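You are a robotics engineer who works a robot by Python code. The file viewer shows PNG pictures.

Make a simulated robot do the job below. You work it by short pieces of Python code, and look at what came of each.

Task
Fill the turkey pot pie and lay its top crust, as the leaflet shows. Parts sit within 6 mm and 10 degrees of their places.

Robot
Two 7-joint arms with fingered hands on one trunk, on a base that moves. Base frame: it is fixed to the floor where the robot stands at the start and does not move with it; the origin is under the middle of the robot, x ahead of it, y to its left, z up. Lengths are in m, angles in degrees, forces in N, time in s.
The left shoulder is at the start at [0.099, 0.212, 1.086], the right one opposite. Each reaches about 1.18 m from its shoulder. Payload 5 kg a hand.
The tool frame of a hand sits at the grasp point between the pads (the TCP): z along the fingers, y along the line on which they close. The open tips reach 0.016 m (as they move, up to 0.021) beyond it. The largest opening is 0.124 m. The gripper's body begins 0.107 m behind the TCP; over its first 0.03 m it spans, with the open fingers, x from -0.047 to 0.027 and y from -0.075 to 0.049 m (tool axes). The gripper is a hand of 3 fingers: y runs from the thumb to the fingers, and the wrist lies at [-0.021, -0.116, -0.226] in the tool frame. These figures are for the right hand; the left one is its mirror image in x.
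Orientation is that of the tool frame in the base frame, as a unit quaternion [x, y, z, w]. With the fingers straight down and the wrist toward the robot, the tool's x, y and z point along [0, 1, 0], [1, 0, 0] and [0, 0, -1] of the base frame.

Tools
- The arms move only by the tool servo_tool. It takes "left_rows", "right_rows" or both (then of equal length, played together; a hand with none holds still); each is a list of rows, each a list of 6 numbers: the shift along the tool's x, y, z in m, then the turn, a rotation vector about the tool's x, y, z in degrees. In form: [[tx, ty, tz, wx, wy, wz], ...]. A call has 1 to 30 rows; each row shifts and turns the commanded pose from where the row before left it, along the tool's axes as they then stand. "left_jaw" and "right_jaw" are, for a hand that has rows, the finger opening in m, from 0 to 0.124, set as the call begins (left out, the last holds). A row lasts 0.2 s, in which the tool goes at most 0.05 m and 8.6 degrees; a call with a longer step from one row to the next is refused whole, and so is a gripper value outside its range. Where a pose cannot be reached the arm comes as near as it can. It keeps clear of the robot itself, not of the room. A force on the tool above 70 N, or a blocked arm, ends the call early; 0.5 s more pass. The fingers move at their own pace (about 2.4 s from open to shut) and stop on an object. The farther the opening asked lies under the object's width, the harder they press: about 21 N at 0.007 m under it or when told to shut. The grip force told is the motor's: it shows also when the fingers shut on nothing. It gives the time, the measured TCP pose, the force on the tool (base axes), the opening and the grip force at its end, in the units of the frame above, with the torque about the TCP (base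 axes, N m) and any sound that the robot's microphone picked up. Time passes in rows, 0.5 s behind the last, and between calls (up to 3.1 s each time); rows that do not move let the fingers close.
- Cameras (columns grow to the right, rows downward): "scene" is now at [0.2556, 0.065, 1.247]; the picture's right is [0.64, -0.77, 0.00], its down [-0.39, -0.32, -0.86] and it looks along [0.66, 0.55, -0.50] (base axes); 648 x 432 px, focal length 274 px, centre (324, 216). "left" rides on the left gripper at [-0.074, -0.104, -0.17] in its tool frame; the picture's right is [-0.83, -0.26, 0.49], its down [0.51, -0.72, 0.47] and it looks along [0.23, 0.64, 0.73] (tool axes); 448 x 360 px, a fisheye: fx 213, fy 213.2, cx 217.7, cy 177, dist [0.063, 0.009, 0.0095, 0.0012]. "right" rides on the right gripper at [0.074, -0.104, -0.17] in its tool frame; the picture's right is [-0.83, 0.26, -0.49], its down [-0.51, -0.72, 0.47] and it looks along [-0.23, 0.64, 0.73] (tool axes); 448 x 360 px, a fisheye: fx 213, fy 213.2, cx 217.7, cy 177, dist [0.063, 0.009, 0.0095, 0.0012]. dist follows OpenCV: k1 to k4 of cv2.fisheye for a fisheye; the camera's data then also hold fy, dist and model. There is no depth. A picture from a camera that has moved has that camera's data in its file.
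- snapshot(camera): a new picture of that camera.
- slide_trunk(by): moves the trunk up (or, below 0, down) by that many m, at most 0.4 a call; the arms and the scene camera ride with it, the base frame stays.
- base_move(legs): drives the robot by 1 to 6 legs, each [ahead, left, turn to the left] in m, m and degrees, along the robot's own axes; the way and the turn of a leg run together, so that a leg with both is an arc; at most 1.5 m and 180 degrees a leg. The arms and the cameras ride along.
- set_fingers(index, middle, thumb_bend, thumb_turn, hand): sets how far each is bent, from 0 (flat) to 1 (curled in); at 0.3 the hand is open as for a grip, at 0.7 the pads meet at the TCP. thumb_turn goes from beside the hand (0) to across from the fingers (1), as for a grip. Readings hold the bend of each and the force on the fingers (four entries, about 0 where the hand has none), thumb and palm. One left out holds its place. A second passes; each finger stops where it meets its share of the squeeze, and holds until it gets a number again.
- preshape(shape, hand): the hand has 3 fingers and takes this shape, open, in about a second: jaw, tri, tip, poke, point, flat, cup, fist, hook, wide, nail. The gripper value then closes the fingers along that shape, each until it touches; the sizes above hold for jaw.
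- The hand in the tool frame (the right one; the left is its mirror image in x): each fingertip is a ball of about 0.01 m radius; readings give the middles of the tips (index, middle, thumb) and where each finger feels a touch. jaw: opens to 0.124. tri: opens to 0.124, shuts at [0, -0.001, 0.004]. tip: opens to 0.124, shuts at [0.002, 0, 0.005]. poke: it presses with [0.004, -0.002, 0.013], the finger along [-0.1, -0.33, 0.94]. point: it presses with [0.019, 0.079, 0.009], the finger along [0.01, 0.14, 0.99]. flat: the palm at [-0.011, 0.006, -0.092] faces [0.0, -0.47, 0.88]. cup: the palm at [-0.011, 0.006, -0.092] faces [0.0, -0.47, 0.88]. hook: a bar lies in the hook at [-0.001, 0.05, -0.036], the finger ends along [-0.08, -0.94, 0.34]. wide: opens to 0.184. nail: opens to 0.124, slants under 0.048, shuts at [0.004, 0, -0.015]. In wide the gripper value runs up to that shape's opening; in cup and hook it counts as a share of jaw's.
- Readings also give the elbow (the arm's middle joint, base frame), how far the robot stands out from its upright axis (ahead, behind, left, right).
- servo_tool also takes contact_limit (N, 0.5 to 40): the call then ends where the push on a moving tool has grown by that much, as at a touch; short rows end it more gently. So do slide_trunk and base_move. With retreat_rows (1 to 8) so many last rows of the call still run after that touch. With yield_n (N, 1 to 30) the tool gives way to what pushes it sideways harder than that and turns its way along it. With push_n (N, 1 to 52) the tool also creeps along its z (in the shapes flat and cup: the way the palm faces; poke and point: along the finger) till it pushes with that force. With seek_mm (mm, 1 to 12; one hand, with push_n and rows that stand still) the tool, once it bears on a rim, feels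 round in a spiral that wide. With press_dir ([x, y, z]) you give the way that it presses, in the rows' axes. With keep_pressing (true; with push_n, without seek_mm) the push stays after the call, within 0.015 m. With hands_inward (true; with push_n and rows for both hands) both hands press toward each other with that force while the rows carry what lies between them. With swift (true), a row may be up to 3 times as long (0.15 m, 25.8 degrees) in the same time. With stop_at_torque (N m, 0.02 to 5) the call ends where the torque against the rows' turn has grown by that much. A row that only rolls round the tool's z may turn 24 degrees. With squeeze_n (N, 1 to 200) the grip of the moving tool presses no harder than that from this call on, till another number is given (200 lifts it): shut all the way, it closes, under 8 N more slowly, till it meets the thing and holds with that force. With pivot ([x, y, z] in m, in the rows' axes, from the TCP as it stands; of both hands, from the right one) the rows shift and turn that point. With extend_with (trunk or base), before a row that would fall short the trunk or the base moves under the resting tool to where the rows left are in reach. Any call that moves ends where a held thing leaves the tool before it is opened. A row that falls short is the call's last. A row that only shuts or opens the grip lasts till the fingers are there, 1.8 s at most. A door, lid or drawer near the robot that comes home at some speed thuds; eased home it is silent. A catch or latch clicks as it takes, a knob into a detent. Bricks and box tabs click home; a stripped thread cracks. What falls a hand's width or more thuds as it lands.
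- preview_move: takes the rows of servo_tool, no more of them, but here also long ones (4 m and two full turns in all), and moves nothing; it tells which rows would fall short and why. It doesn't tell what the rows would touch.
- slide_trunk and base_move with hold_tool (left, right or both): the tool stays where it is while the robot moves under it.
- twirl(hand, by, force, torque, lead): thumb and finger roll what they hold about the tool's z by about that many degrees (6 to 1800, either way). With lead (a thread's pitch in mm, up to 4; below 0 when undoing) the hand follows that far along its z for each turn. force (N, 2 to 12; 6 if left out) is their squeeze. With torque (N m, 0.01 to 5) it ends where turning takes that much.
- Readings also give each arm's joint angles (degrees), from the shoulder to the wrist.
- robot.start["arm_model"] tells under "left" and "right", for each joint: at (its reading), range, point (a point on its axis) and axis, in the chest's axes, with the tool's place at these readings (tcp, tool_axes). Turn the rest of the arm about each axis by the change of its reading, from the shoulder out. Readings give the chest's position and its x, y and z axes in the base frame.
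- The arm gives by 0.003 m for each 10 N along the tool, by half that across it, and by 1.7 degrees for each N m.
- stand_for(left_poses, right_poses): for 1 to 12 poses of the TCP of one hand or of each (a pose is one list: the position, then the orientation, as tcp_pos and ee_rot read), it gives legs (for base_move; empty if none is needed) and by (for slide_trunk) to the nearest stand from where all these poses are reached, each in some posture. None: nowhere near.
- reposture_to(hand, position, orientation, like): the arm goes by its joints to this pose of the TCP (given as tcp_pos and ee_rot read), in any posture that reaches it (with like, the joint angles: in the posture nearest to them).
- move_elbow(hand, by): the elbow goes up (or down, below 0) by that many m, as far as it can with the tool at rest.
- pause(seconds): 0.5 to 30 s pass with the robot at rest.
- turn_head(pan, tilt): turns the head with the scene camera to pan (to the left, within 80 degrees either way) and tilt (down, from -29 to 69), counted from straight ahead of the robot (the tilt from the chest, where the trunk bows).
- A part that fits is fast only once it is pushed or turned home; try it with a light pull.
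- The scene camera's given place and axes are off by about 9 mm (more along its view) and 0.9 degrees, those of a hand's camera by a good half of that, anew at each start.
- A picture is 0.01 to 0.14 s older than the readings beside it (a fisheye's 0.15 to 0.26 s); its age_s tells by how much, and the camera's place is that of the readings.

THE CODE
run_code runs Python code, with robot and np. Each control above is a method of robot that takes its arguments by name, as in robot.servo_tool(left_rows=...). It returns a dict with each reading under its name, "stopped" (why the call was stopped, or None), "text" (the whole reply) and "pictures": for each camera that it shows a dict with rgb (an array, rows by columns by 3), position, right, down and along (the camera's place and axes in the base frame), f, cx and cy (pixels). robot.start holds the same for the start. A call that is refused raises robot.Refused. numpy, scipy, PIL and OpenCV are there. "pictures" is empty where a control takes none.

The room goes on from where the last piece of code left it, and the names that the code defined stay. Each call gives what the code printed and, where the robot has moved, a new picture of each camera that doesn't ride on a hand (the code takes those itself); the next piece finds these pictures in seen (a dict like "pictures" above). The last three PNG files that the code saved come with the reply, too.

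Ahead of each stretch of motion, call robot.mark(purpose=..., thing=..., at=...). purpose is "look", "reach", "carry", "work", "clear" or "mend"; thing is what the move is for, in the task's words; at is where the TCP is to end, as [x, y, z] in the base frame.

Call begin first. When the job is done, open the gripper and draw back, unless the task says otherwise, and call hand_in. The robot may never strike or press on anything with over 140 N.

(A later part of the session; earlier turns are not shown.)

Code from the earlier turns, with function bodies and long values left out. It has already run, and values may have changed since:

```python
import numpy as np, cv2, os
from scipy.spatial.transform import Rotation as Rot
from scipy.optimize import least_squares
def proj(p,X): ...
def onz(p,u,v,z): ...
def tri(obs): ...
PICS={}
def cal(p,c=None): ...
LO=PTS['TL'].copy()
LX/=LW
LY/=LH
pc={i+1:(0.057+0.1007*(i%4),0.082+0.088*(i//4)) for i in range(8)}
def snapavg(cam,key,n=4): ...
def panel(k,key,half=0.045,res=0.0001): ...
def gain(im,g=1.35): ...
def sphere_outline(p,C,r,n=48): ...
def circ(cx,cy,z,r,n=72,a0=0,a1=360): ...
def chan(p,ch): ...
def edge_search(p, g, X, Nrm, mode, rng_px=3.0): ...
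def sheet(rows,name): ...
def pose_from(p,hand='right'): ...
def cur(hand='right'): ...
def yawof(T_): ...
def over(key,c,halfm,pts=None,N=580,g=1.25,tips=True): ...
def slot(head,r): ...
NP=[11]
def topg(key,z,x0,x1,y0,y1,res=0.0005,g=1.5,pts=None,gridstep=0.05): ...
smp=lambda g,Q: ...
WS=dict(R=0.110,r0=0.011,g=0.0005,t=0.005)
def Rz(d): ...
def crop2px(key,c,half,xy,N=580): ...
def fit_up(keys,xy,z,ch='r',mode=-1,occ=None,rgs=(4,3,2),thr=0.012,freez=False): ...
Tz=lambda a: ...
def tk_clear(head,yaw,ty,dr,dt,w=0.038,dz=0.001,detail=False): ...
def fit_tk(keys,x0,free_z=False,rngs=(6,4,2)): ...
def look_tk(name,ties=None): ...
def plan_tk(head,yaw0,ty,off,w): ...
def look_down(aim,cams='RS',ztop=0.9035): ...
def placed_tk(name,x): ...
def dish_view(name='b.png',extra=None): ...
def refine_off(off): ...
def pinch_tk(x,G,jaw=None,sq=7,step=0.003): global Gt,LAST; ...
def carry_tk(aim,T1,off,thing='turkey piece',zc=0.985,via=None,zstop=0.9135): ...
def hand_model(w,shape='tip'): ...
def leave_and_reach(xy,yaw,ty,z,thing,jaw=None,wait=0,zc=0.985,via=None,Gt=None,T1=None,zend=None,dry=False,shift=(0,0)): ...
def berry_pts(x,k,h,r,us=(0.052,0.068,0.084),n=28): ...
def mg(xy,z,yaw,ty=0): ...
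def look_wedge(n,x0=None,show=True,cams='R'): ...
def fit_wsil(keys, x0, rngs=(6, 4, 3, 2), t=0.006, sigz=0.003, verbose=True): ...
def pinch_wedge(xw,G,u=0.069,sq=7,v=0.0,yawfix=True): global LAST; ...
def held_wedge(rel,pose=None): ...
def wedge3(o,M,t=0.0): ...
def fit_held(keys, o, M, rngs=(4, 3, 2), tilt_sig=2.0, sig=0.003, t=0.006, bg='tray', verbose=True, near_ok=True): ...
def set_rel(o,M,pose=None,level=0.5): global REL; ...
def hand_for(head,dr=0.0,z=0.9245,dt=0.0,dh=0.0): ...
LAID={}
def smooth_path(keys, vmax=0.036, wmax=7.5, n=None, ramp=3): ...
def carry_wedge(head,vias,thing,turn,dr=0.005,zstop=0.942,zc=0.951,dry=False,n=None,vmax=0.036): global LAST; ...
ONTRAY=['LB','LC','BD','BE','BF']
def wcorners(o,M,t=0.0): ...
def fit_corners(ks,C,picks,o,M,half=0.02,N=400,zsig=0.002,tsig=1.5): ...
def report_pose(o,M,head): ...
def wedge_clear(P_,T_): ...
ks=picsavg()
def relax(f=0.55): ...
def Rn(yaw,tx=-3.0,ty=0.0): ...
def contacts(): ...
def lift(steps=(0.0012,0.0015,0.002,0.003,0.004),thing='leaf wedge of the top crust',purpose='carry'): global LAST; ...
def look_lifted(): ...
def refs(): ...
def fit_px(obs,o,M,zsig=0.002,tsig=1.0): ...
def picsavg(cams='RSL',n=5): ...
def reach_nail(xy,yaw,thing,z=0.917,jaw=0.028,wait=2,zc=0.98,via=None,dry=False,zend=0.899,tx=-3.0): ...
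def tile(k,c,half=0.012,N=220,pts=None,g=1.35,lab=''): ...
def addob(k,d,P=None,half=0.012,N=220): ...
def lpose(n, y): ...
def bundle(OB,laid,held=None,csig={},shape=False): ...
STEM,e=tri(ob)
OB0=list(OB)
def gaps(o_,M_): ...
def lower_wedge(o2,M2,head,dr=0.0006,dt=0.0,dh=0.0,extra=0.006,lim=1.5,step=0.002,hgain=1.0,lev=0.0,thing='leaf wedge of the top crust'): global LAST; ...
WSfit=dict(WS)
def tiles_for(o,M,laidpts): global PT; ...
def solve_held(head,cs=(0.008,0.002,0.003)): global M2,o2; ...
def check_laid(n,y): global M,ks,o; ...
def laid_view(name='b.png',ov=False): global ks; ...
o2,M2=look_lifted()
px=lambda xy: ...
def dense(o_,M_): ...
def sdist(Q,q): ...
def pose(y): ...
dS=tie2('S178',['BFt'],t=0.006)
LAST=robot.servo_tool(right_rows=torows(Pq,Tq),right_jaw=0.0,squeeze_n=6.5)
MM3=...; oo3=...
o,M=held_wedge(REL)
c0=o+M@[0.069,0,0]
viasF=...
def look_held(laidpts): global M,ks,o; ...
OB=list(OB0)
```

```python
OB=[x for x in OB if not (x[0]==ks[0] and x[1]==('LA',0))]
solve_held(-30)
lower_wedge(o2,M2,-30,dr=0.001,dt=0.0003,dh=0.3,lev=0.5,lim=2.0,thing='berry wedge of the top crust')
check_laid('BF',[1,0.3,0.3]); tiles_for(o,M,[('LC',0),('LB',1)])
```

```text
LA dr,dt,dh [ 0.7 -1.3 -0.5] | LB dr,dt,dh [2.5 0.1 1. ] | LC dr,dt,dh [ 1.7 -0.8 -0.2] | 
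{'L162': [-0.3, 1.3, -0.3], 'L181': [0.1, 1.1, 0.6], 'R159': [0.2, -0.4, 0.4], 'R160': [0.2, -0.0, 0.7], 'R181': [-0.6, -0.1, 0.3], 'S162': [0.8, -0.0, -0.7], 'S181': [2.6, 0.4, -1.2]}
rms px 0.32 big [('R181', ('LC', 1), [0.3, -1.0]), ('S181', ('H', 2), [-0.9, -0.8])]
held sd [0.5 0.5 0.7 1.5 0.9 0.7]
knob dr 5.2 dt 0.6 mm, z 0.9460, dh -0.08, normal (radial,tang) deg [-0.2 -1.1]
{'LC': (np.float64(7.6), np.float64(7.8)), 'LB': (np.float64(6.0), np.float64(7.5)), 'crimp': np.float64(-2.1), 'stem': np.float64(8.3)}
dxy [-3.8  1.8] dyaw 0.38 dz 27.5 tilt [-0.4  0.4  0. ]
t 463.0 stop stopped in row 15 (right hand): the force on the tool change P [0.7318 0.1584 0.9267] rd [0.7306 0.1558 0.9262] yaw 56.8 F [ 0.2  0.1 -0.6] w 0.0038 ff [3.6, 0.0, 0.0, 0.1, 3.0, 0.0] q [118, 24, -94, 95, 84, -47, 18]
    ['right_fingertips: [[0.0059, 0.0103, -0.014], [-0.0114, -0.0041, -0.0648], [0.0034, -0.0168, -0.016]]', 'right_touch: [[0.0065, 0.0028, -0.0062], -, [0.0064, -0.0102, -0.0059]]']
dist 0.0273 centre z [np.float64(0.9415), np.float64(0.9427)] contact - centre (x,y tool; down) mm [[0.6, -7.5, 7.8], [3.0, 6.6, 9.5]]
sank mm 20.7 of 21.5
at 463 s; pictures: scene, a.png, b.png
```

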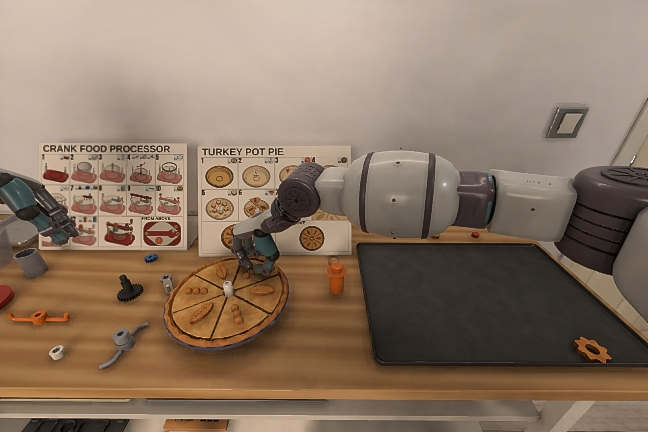

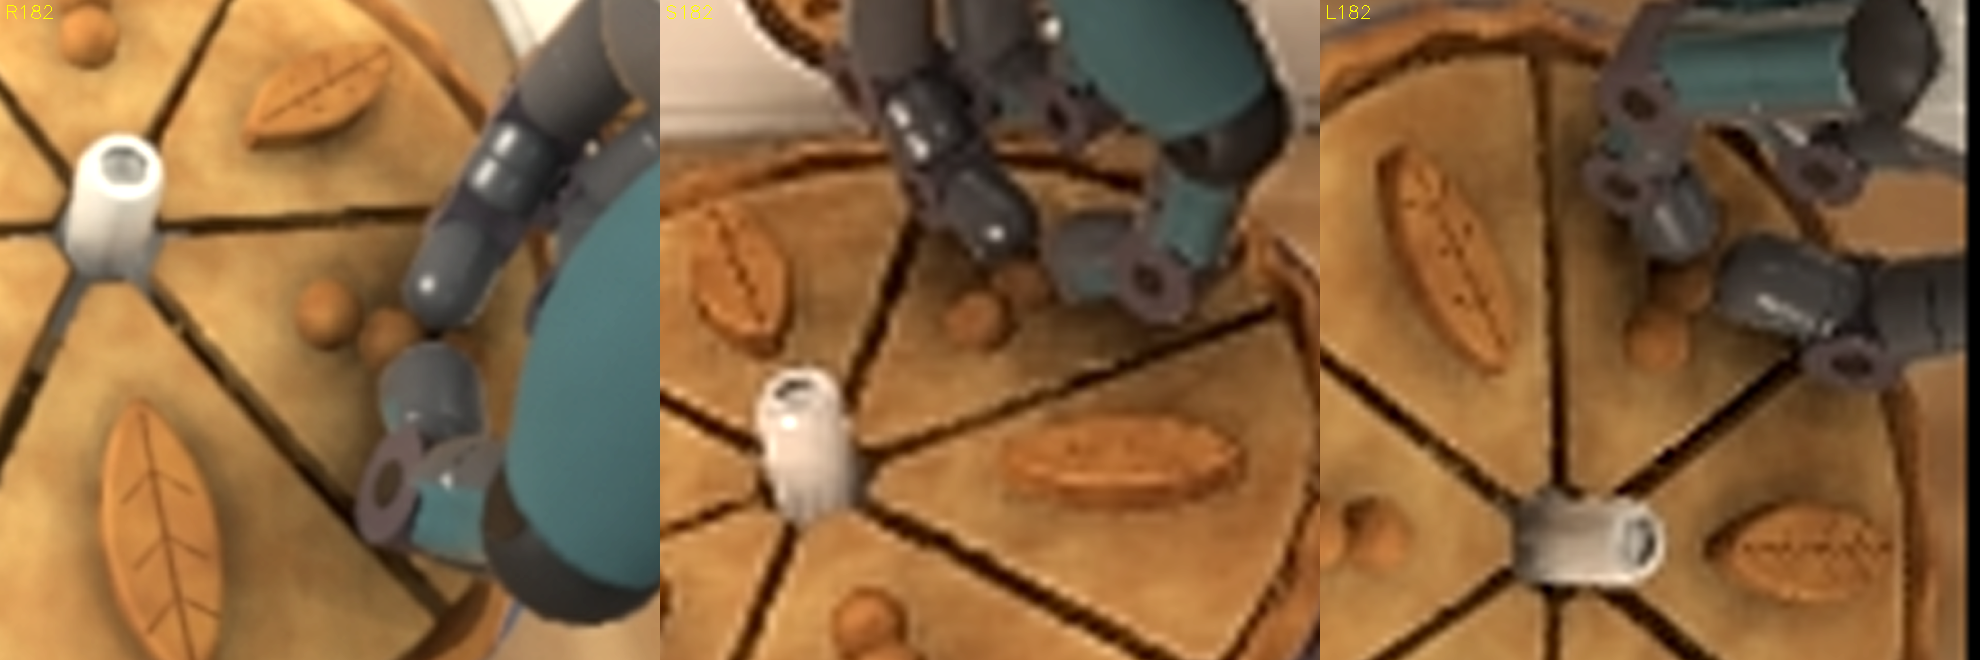

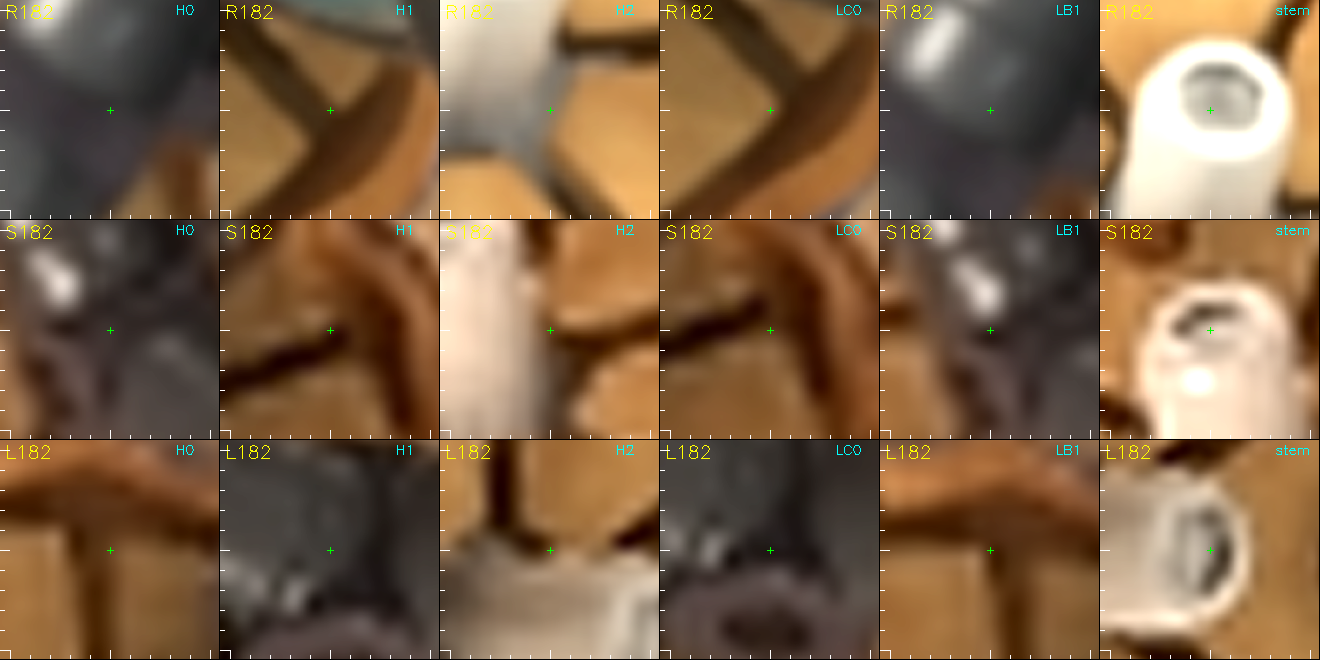

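```python
FL=np.array([0.5485,-0.4986,0.888])
c=[]
for k_,p_ in PICS.items():
    if k_[0]=='R' and k_[1:].isdigit():
        try:
            pp=cal(p_); q=proj(pp,FL)[0]; v=FL-pp['position']
            if 15<q[0]<433 and 15<q[1]<345 and v@pp['along']>0: c.append((round(np.linalg.norm(v),3),k_,q.round()))
        except Exception as e: pass
c.sort(key=lambda x:x[0]); print(c[:16])
kf=[x[1] for x in c[:7]]+['S182']
sheet([[over(k_,FL,0.045,None,N=450,tips=False,g=1.5) for k_ in kf[:4]],[over(k_,FL,0.045,None,N=450,tips=False,g=1.5) for k_ in kf[4:]]],'a.png')
print(pc.keys() if isinstance(pc,dict) else pc)
```

```text
[(np.float64(0.16), 'R123', array([ 58., 217.])), (np.float64(0.169), 'R114', array([120., 190.])), (np.float64(0.169), 'R178', array([ 72., 211.])), (np.float64(0.173), 'R135', array([ 60., 285.])), (np.float64(0.176), 'R122', array([ 59., 222.])), (np.float64(0.178), 'R130', array([ 18., 275.])), (np.float64(0.182), 'R179', array([ 74., 215.])), (np.float64(0.185), 'R112', array([117., 200.])), (np.float64(0.188), 'R177', array([ 78., 215.])), (np.float64(0.192), 'R133', array([ 69., 287.])), (np.float64(0.199), 'R128', array([ 23., 284.])), (np.float64(0.202), 'R180', array([ 78., 229.])), (np.float64(0.212), 'R119', array([ 71., 245.])), (np.float64(0.229), 'R117', array([ 74., 251.])), (np.float64(0.253), 'R120', array([ 96., 278.])), (np.float64(0.255), 'R121', array([ 97., 279.]))]
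dict_keys([1, 2, 3, 4, 5, 6, 7, 8, 'F', 'A'])
at 463 s; pictures: a.png
```

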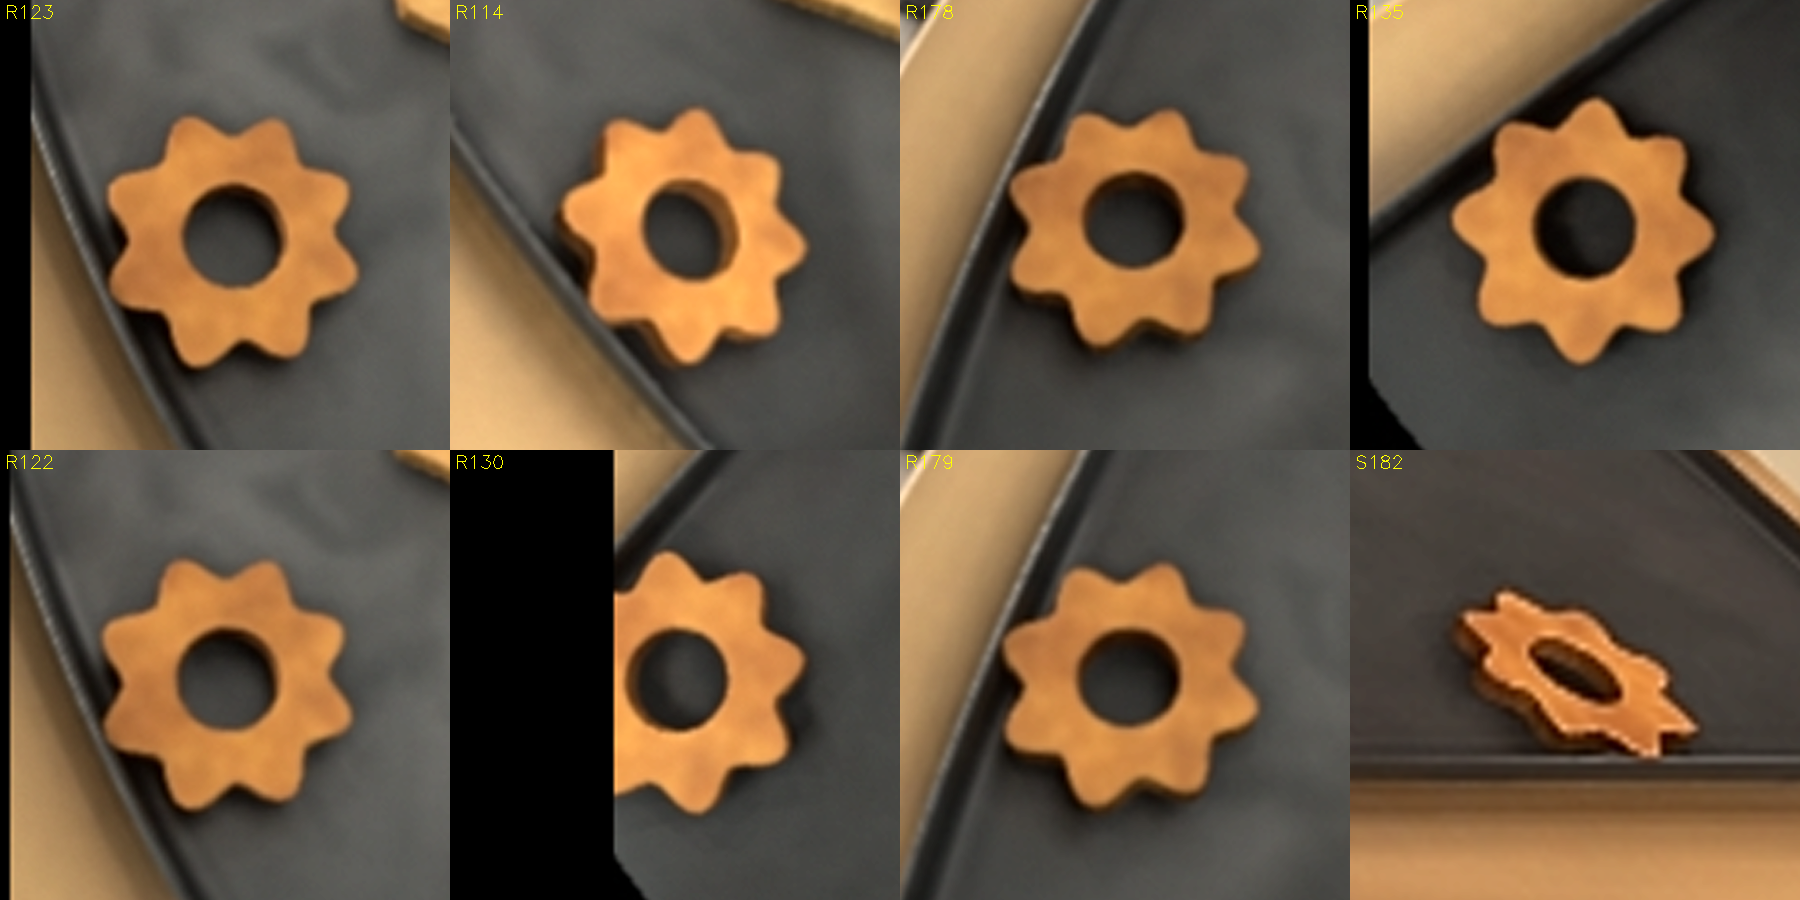

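```python
pk={'R123':[(188,117),(283,120),(349,182),(358,277),(300,357),(195,368),(109,295),(108,188)],
    'R114':[(165,120),(250,108),(328,160),(357,248),(325,333),(238,363),(145,312),(115,208)],
    'R178':[(180,113),(278,110),(348,163),(360,253),(300,333),(198,345),(113,283),(110,182)],
    'R135':[(246,98),(332,142),(365,233),(325,328),(230,364),(135,320),(102,218),(150,127)]}
hc={'R123':(235,236),'R114':(241,230),'R178':(234,220),'R135':(236,227)}
ob=[(cal(PICS[k_]),*crop2px(k_,FL,0.045,xy,450)) for k_,xy in hc.items()]; Xh,e=tri(ob); print('hole',Xh.round(4),e)
for k_,L in pk.items():
    p=cal(PICS[k_]); z=0.890; P=np.array([onz(p,*crop2px(k_,FL,0.045,xy,450),z) for xy in L]); c=P.mean(0); r=np.linalg.norm(P[:,:2]-c[:2],axis=1); a=np.degrees(np.arctan2(*(P[:,:2]-c[:2]).T[::-1]))
    print(k_,c.round(4),'r',(r*1000).round(1),'petal angle mod 45: %.1f'%(np.degrees(np.angle(np.exp(8j*np.radians(a)).mean()))/8))
c=[]
for k_,p_ in PICS.items():
    if k_[0] in 'RL' and k_[1:].isdigit():
        try:
            pp=cal(p_); Xl=LO+pc[8][0]*LX+pc[8][1]*LY; q=proj(pp,Xl)[0]; v=Xl-pp['position']
            if 15<q[0]<433 and 15<q[1]<345 and v@pp['along']>0: c.append((round(np.linalg.norm(v),3),k_))
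        except Exception as e: pass
c.sort(); print(c[:12])
```

```text
hole [ 0.5499 -0.4995  0.8897] [array([-0.4, -3.5]), array([-1.4, -2. ]), array([-1.2,  2.1]), array([-3.1,  1.8])]
R123 [ 0.5494 -0.5019  0.89  ] r [26.3 26.6 26.5 26.1 26.8 26.7 26.9 26.7] petal angle mod 45: -0.5
R114 [ 0.5502 -0.5015  0.89  ] r [26.8 26.8 27.  26.6 26.9 26.8 26.8 26.3] petal angle mod 45: -0.7
R178 [ 0.5505 -0.4975  0.89  ] r [26.7 26.5 26.6 26.  26.4 26.1 26.6 26.4] petal angle mod 45: -0.3
R135 [ 0.5505 -0.4974  0.89  ] r [26.7 26.8 26.5 26.7 26.5 26.3 26.3 26.6] petal angle mod 45: -0.1
[(np.float64(0.237), 'L4'), (np.float64(0.288), 'R10'), (np.float64(0.288), 'R11'), (np.float64(0.301), 'R148'), (np.float64(0.302), 'R146'), (np.float64(0.313), 'R9'), (np.float64(0.324), 'R181'), (np.float64(0.334), 'R41'), (np.float64(0.346), 'R42'), (np.float64(0.354), 'R34'), (np.float64(0.355), 'R43'), (np.float64(0.357), 'R33')]
at 463 s; pictures: none, as the robot has not moved
```

```python
a=[gain(cv2.resize(panel(n,'L4'),(600,600),interpolation=cv2.INTER_AREA),1.2) for n in (8,'F','A')]
b=[topg(k_,0.890,0.505,0.595,-0.545,-0.455,res=0.00015,gridstep=0.01)[:600,:600] for k_ in ('R178','R114','R135')]
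sheet([a,b],'a.png')
```

```text
at 463 s; pictures: a.png
```

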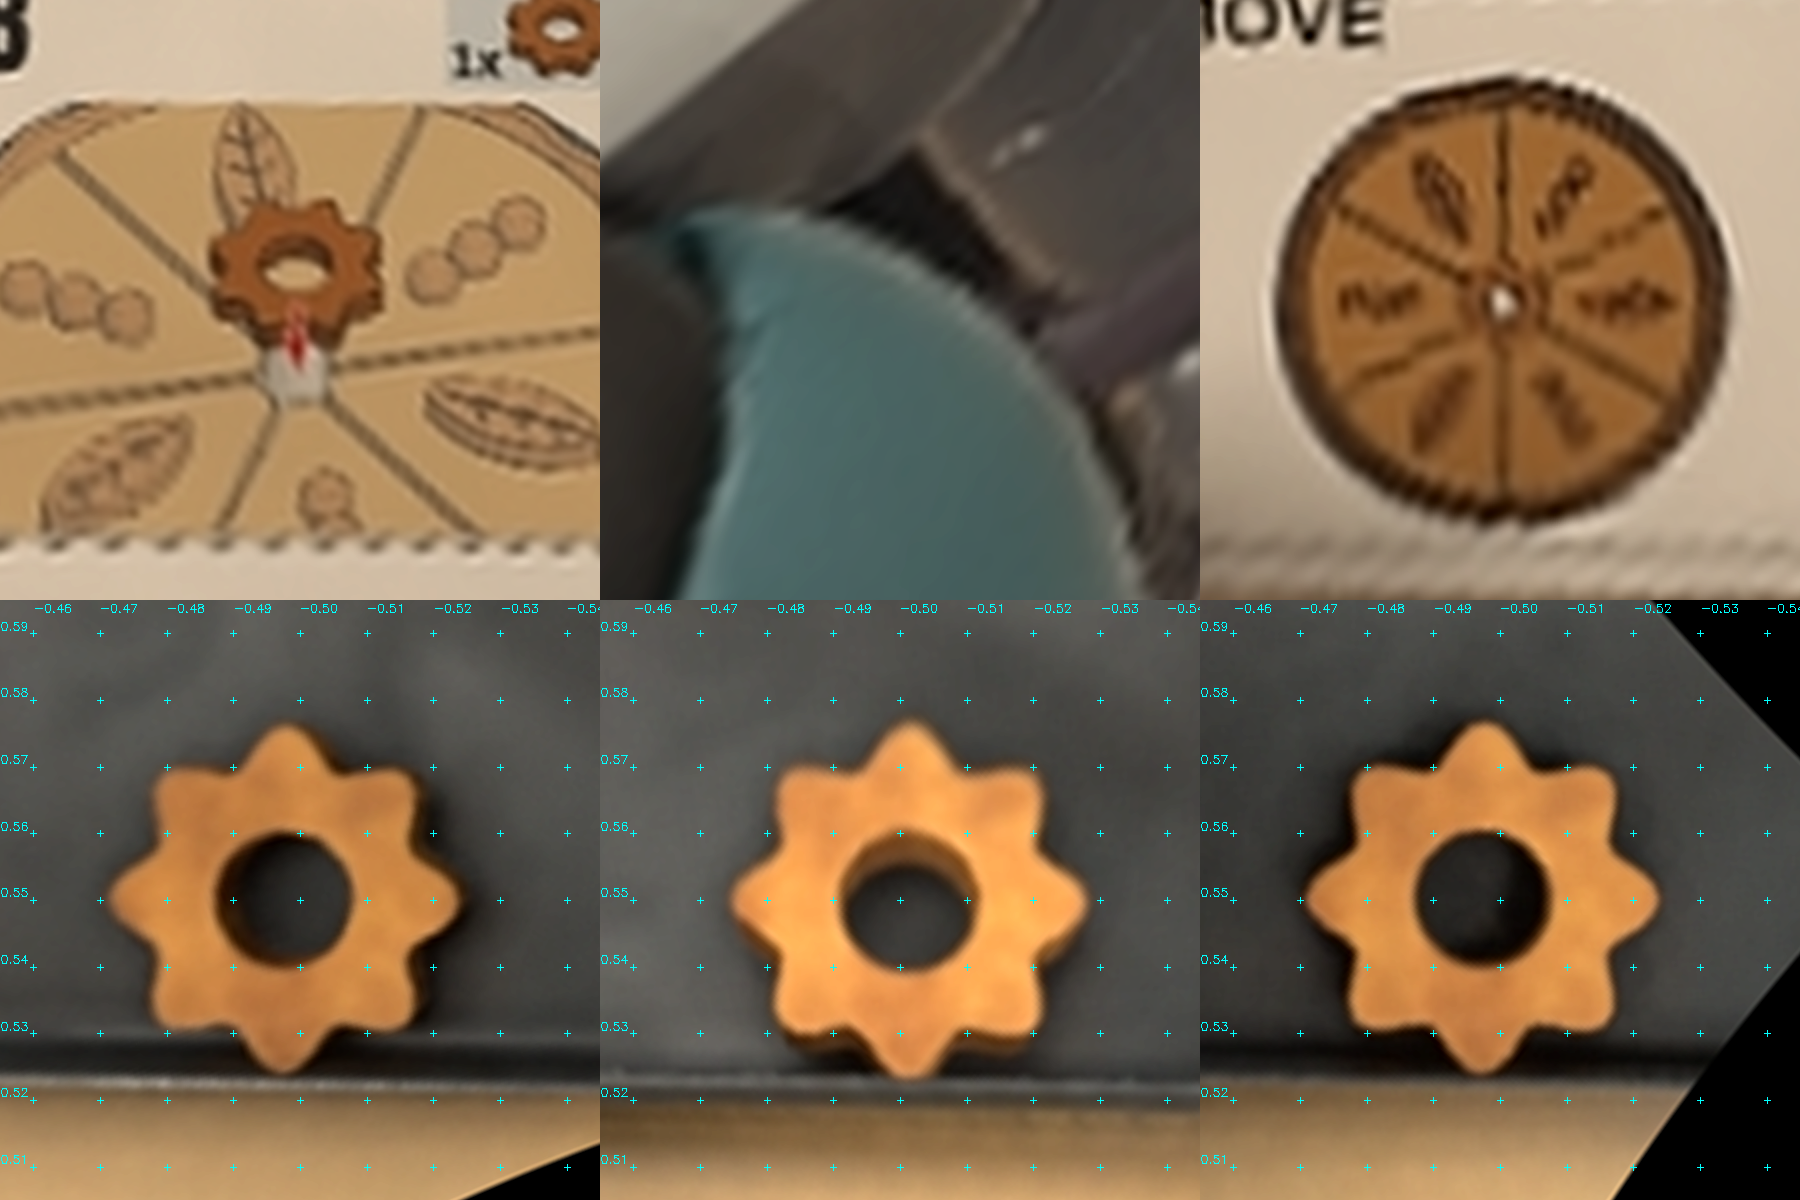

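```python
for kr,ks_ in (('R178','S178t'),('R177','S177')):
    Pc,Tc=pose_from(PICS[kr],'right'); c=Pc+Tc@[0.003,-0.025,-0.02]
    if ks_=='S177': PICS['S177t']=dict(PICS['S177']); PICS['S177t']['position']=PICS['S177']['position']-dS; ks_='S177t'
    H=hand_model(0.028 if kr=='R177' else 0.009,'nail'); ims=[]
    for k_ in (kr,ks_):
        p=cal(PICS[k_]); X=np.vstack([sphere_outline(p,Pc+Tc@h[:3],h[3],12) for h in H if h[2]>-0.04][::2]); ims+=[over(k_,c,0.055,None,N=480,tips=False,g=1.9)]
    globals()['row'+kr]=ims; globals()['c'+kr]=c
sheet([rowR178+rowR177],'a.png')
```

```text
at 463 s; pictures: a.png
```

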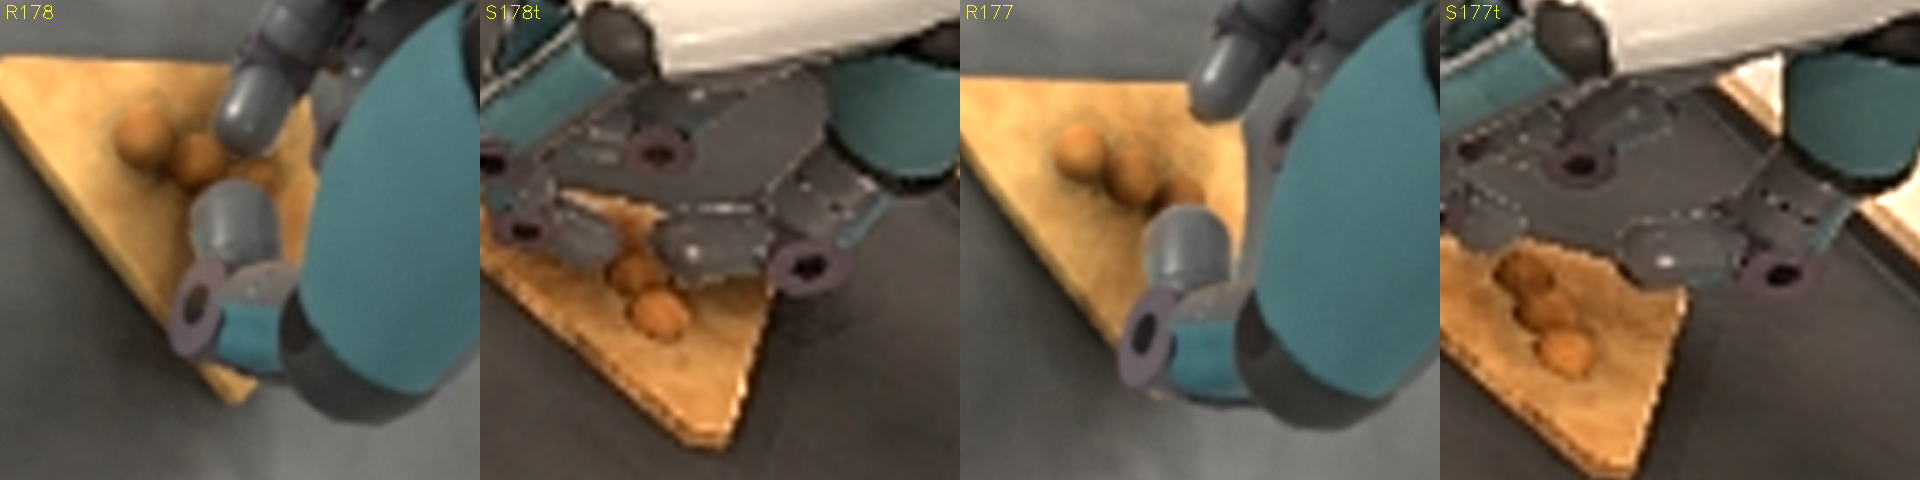

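```python
for kr,ks_,a,b,tipr,tips_ in (('R178','S178t',(197,308),(328,267),(232,222),(218,248)),('R177','S177t',(186,336),(342,274),(227,250),(222,255))):
    c=globals()['c'+kr]; Pc,Tc=pose_from(PICS[kr],'right')
    for nm,(a_,b_) in (('hub',(a,b)),('tip',(tipr,tips_))):
        X,e=tri([(cal(PICS[kr]),*crop2px(kr,c,0.055,a_,480)),(cal(PICS[ks_]),*crop2px(ks_,c,0.055,b_,480))]); print(kr,nm,(Tc.T@(X-Pc)*1000).round(1),e)
FLc=np.array([0.5502,-0.4995])
for yaw in (67.1,112.1):
    T_=Rn(yaw,-3); P_=np.r_[FLc,0.8825+0.012]-T_@np.array([0.004,-0.001,-0.0155]); H=hand_model(0.046,'nail'); X=H[:,:3]@T_.T+P_
    d=np.hypot(np.maximum(abs(X[:,0]-0.5215)-0.002,0),np.maximum(X[:,2]-0.889,0))-H[:,3]; i=d.argmin(); print(yaw,'rim clearance mm',round(d.min()*1000,1),H[i].round(3),X[i].round(3))
```

```text
R178 hub [  9.5 -45.1 -21.9] [array([ 0.2, -0.1]), array([0.1, 0.1])]
R178 tip [  4.6 -19.9 -16.6] [array([-0.1,  0. ]), array([-0., -0.])]
R177 hub [  8.5 -50.6 -19. ] [array([ 0.7, -0.2]), array([0.2, 0.3])]
R177 tip [  1.4 -24.5 -11.5] [array([ 0.1, -0. ]), array([0. , 0.1])]
67.1 rim clearance mm -0.8 [ 0.004 -0.059 -0.023  0.012] [ 0.528 -0.553  0.899]
112.1 rim clearance mm 4.0 [ 0.005  0.049 -0.018  0.009] [ 0.531 -0.454  0.9  ]
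at 463 s; pictures: none, as the robot has not moved
```

```python
o_,M_=lpose('BF',[1.5,0.3,0.3]); LAID['BF']=np.r_[o_,-29.7]
def knob_clear(P_,T_,w):
    H=hand_model(w,'nail'); X=H[:,:3]@T_.T+P_; out={}
    for n,xl in LAID.items():
        L=(X-xl[:3])@Rz(xl[3])
        if n[0]=='B': d=np.min([np.linalg.norm(L-[u,0,0.004],axis=1)-0.008 for u in (0.052,0.068,0.084)],0)
        else:
            us=np.linspace(0.042,0.094,27); hw=0.0105*np.sqrt(np.maximum(1-((us-0.068)/0.026)**2,0)); d=np.min([np.sqrt((L[:,0]-u)**2+np.maximum(abs(L[:,1])-h,0)**2+np.maximum(L[:,2]-0.010,0)**2) for u,h in zip(us,hw)],0)
        out[n]=round(float((d-H[:,3]).min()*1000),1)
    out['stem']=round(float((np.hypot(np.maximum(np.linalg.norm(X[:,:2]-STEM[:2],axis=1)-0.008,0),np.maximum(X[:,2]-0.951,0))-H[:,3]).min()*1000),1); return out
for yaw in (112.5,115,67.5,65):
    T_=Rn(yaw,-3); P_=np.r_[STEM[:2],0.9245+0.012]-T_@np.array([0.004,-0.002,-0.0155]); print(yaw,knob_clear(P_,T_,0.038),knob_clear(P_,T_,0.047))
reach_nail(FLc,112.1,'pastry flower',via=(0.675,-0.03),zc=0.99,z=0.913,jaw=0.047,dry=True)
```

```text
112.5 {'LA': 14.8, 'LC': 3.9, 'LB': 31.9, 'BD': 8.7, 'BE': 40.5, 'BF': 15.0, 'stem': 10.5} {'LA': 14.9, 'LC': 3.8, 'LB': 31.9, 'BD': 8.4, 'BE': 42.4, 'BF': 15.0, 'stem': 10.5}
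115 {'LA': 13.0, 'LC': 5.8, 'LB': 32.2, 'BD': 10.5, 'BE': 41.7, 'BF': 13.2, 'stem': 10.5} {'LA': 13.0, 'LC': 5.8, 'LB': 32.2, 'BD': 10.2, 'BE': 43.7, 'BF': 13.2, 'stem': 10.5}
67.5 {'LA': 39.6, 'LC': 1.7, 'LB': 17.6, 'BD': 6.6, 'BE': 16.0, 'BF': 36.5, 'stem': 10.5} {'LA': 41.6, 'LC': 1.6, 'LB': 17.7, 'BD': 6.3, 'BE': 16.0, 'BF': 36.5, 'stem': 10.5}
65 {'LA': 40.8, 'LC': 3.7, 'LB': 15.8, 'BD': 8.3, 'BE': 14.2, 'BF': 36.0, 'stem': 10.5} {'LA': 42.9, 'LC': 3.6, 'LB': 15.8, 'BD': 8.0, 'BE': 14.2, 'BF': 36.0, 'stem': 10.5}
Traceback (most recent call last):
  File "code227", line 7, in reach_nail
    rows,Pq,Tq=rows_for('right',wps,start=est()); H=hand_model(jaw,'nail'); pc=pusher_clear(Pq,Tq,H); fc=min(clear(P_,T_,H,True,False)['funnel'] for P_,T_ in zip(Pq,Tq)); print('rows',len(rows),'pusher',pc,'funnel',fc)
               ~~~~~~~~^^^^^^^^^^^^^^^^^^^^^^^^^
  File "code32", line 14, in rows_for
    Pq,Tq=timed([(P0,T0,0.046)]+list(wps),n,**kw)
          ~~~~~^^^^^^^^^^^^^^^^^^^^^^^^^^^^^^^^^^
  File "code17", line 20, in timed
    P,R,vm=dense(wps,blend)
           ~~~~~^^^^^^^^^^^
  File "code248", line 7, in dense
    return {e:np.c_[v,0*v[:,0]]@M_.T+o_ for e,v in L.items()}
                                ^^^^
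AttributeError: 'float' object has no attribute 'T'
at 463 s; pictures: none, as the robot has not moved
```

```python
import linecache, ast
defs={}
for i in range(1,400):
    L=linecache.getlines('code%d'%i)
    if not L: continue
    try: t=ast.parse(''.join(L))
    except Exception: continue
    for nd in t.body:
        if isinstance(nd,ast.FunctionDef): defs.setdefault(nd.name,[]).append((i,''.join(L[nd.lineno-1:nd.end_lineno])))
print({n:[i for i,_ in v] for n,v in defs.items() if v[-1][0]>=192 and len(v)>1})
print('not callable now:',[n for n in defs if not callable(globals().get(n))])
srcd=[s for i,s in defs['dense'] if i<192][-1]; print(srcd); exec(srcd)
reach_nail(FLc,112.1,'pastry flower',via=(0.675,-0.03),zc=0.99,z=0.913,jaw=0.047,dry=True)
```

```text
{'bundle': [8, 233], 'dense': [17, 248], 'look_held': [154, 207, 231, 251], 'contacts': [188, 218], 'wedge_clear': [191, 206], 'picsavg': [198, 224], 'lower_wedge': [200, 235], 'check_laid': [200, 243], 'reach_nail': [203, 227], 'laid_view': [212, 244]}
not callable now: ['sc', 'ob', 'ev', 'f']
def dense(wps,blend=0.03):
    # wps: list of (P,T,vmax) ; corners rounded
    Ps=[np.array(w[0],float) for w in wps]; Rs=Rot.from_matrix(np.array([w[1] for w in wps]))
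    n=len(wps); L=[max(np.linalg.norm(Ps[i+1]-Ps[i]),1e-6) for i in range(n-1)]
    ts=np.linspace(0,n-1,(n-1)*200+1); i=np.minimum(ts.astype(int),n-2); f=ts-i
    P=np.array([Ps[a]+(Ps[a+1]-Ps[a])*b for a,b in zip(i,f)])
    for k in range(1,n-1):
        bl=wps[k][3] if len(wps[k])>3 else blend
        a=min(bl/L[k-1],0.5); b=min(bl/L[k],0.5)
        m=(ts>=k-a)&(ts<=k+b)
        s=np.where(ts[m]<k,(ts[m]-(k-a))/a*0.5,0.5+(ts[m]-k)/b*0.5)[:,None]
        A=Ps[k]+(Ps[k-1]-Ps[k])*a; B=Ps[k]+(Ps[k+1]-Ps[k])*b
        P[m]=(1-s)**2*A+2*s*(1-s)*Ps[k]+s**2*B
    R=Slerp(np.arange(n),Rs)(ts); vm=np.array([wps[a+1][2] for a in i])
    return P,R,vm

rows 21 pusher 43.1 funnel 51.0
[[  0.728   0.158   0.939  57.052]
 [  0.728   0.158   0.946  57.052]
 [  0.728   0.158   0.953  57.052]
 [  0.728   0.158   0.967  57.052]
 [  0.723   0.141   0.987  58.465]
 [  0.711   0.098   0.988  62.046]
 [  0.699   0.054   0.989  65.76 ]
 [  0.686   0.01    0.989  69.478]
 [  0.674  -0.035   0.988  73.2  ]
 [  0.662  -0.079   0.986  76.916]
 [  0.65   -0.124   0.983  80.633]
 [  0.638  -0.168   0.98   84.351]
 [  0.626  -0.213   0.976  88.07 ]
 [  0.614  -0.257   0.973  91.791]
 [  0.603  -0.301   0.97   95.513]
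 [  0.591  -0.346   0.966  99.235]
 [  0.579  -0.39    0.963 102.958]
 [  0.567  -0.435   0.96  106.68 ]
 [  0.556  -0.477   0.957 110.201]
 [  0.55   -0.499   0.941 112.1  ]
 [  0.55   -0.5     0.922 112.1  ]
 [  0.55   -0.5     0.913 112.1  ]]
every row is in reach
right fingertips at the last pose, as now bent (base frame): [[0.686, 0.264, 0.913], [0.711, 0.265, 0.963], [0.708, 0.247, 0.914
at 463 s; pictures: scene
```

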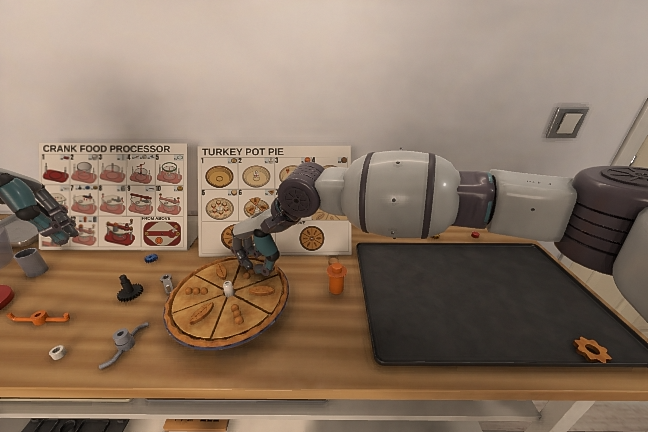

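```python
reach_nail(FLc,112.1,'pastry flower',via=(0.675,-0.03),zc=0.99,z=0.921,jaw=0.047,wait=2,zend=0.893)
laid_view()
def flower_pts(c,ang,M=np.eye(3),n=96,t=0.0):
    a=np.linspace(0,2*np.pi,n,endpoint=False); r=0.02355+0.00305*np.cos(8*a); dr=-8*0.00305*np.sin(8*a); A=a+np.radians(ang)
    P=np.c_[r*np.cos(A),r*np.sin(A),0*a-t]; Tg=np.c_[dr*np.cos(A)-r*np.sin(A),dr*np.sin(A)+r*np.cos(A),0*a]; Tg/=np.linalg.norm(Tg,axis=1,keepdims=True); N=np.c_[Tg[:,1],-Tg[:,0],0*a]
    b=a[::3]; Ph=np.c_[0.0103*np.cos(b),0.0103*np.sin(b),0*b-t]; Nh=-np.c_[np.cos(b),np.sin(b),0*b]
    return np.vstack([P,Ph])@M.T+c,np.vstack([N,Nh])@M.T
NP[0]+=1; k='R%d'%NP[0]; snapavg('right',k); snapavg('scene','S'+k[1:]); c=np.r_[FLc,0.890]
sheet([[over(k,c,0.06,flower_pts(c,-0.4)[0],N=700,g=1.4),over('S'+k[1:],c+[0,0,0.01],0.07,None,N=700,tips=False,g=1.6)]],'a.png'); relax()
```

```text
rows 21 pusher 43.6 funnel 51.0
rows 24 t 469.4 stop  P [ 0.5526 -0.497   0.9103] rd [ 0.553  -0.497   0.9107] yaw 111.8 F [0.6 0.3 0.3] w 0.0463 ff [0.1, 0.1, 0.0, 0.0, 0.0, 0.1] q [107, 81, -84, 95, 127, -90, -100]
    ['right_fingertips: [[0.0028, 0.0327, -0.015], [-0.013, -0.0042, -0.0572], [0.0033, -0.0338, -0.0171]]']
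    err mm [-0.5  0.   1.2] deg [ 0.01  0.03 -0.33]
relax mm [-0.1  0.   0. ]
at 469 s; pictures: scene, b.png, a.png
```

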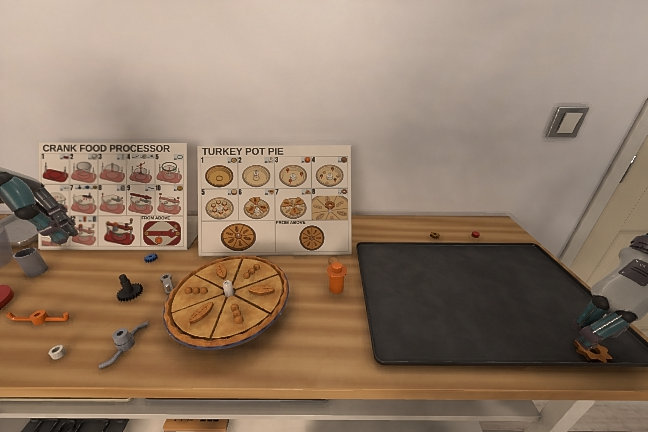

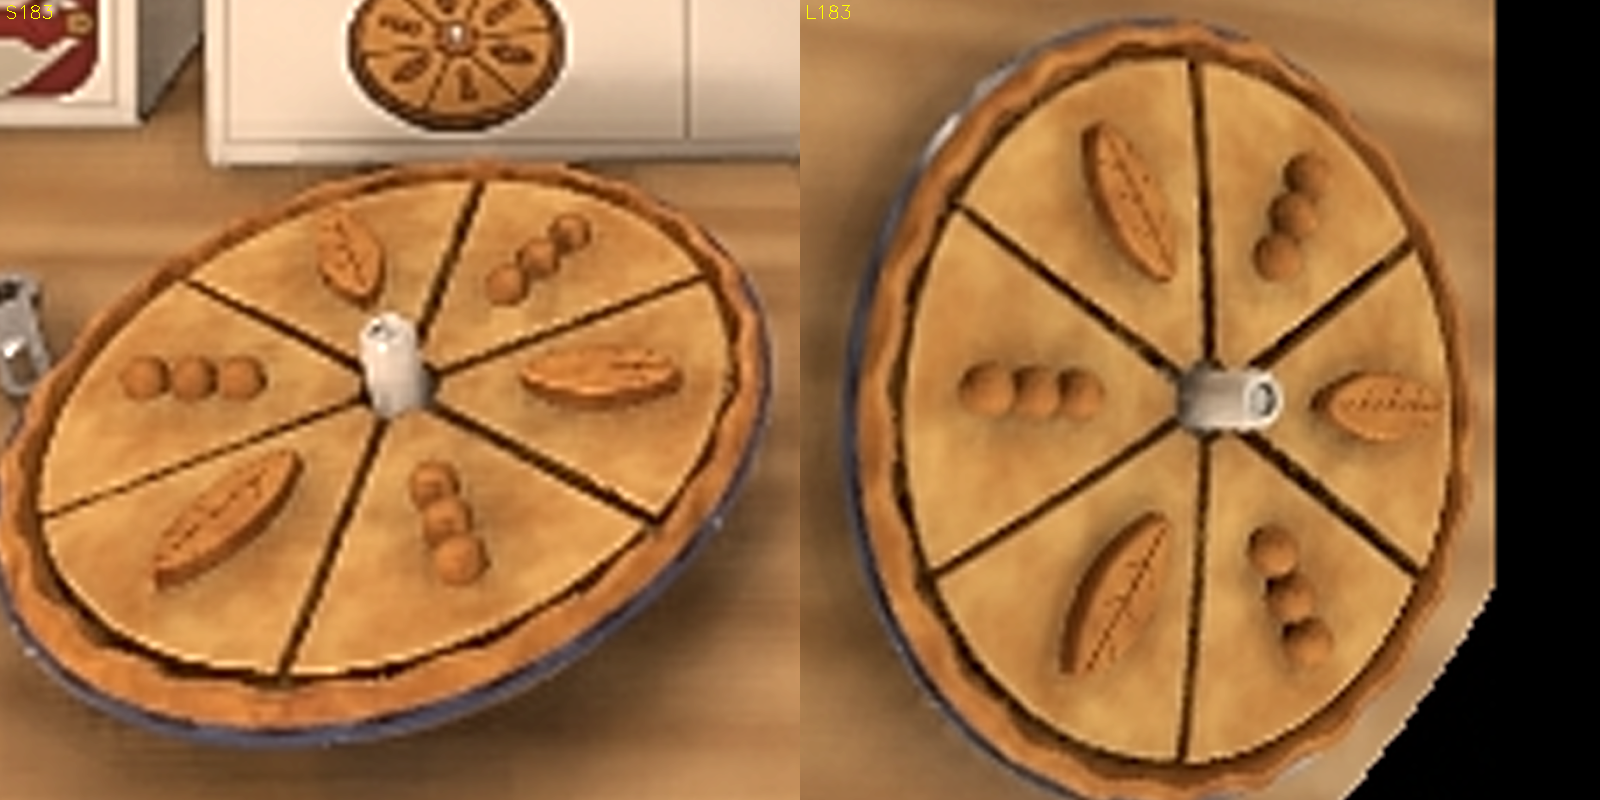

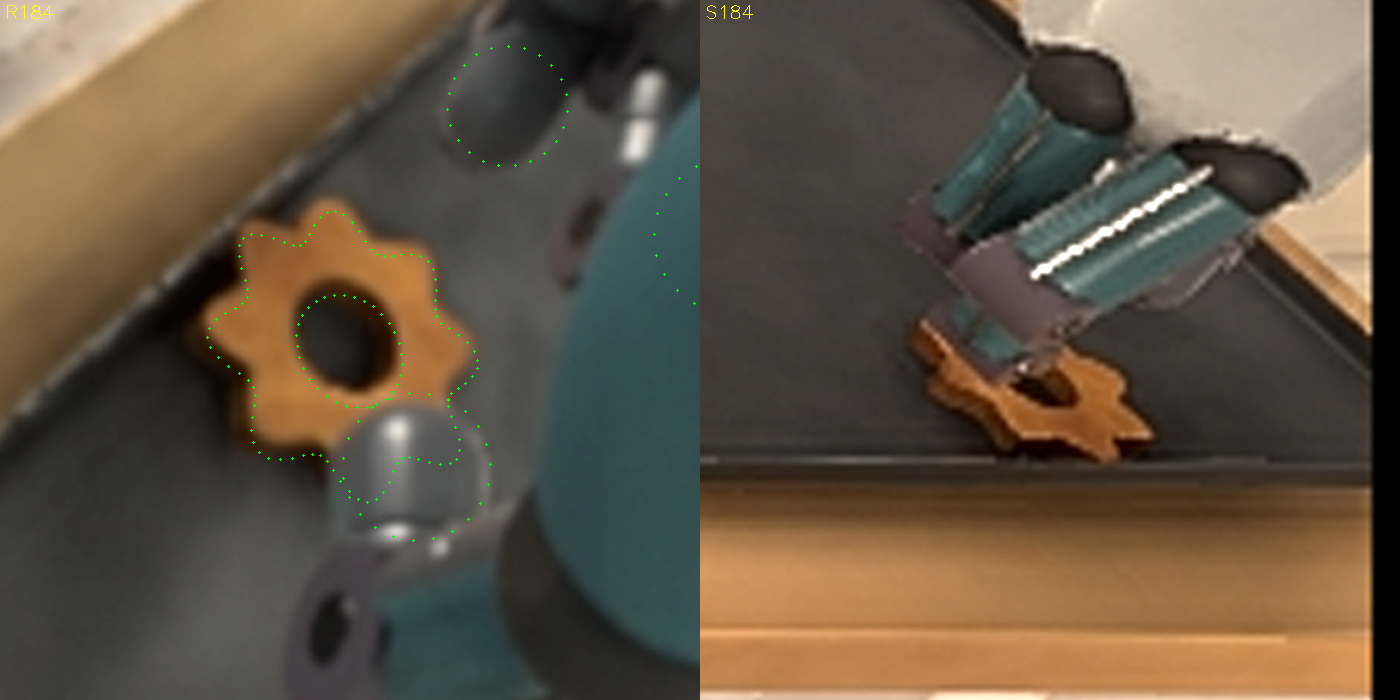

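```python
def fit_flower(keys,c,ang,M=np.eye(3),rngs=(7,5,3,2),zsig=0.001,t=0.008,tilt=False):
    y=np.zeros(6)
    def ps(y): return c+y[:3]*1e-3,ang+y[3],Rot.from_rotvec(np.radians([y[4],y[5],0])).as_matrix()@M
    for rg in rngs:
        D=[]
        for k in keys:
            p=cal(PICS[k]); br=chan(p,'br'); g=chan(p,'r'); X,N=flower_pts(*ps(y)); v=X-p['position']; v/=np.linalg.norm(v,axis=1,keepdims=True)
            q,nn,st_,ok=edge_search(p,g,X,(N,np.cross([0,0,1],N)),-1,rg); ok&=(st_>0.03)&(smp(br,q-2.5*nn)<0.5); w=np.where((v*N).sum(1)>-0.05,1,0.4); D.append((p,ok,q[ok],nn[ok],w[ok]))
        def ff(y,split=False):
            X=flower_pts(*ps(y))[0]; r=[((proj(p,X[ok])-q)*nn).sum(1)*w for p,ok,q,nn,w in D]
            return r if split else np.concatenate(r+[[y[2]*1e-3/zsig],y[4:]/(3 if tilt else 0.01)])
        y=least_squares(ff,y,loss='soft_l1',f_scale=0.5).x
    print('flower shift',y.round(1),[(len(e),round(float(np.abs(e).mean()),2)) for e in ff(y,True)]); return ps(y)
cf,af,_=fit_flower([k],np.r_[FLc+[-0.001,0.003],0.8895],-0.4)
Pc,Tc=cur(); ft=np.array(LAST['right_fingertips']); G=Pc+Tc@((ft[0]+ft[2])/2); print(cf.round(4),af,'G',G.round(4),'flower - G in tool mm',(Tc.T@(cf-G)*1000).round(1),'W',((cf-G)*1000).round(1),'yaw',yawof(Tc))
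low=[Pc+Tc@ft[i]-[0,0,G[2]-cf[2]] for i in (0,2)]
sheet([[over(k,cf,0.05,flower_pts(cf,af)[0],N=700,g=1.4),topg(k,cf[2],cf[0]-0.05,cf[0]+0.055,cf[1]-0.0525,cf[1]+0.0525,res=0.00015,gridstep=0.01,pts=np.vstack([circ(*l[:2],0,0.009,30) for l in low]))[:700,:700]]],'a.png')
```

```text
flower shift [-1.2 -1.   0.  -0.4 -0.  -0. ] [(107, 0.17)]
[ 0.548  -0.4975  0.8895] -0.8011559172944783 G [ 0.5503 -0.4994  0.9263] flower - G in tool mm [ 1.4  0.7 36.9] W [ -2.3   1.9 -36.8] yaw 111.76417952409342
at 469 s; pictures: a.png
```

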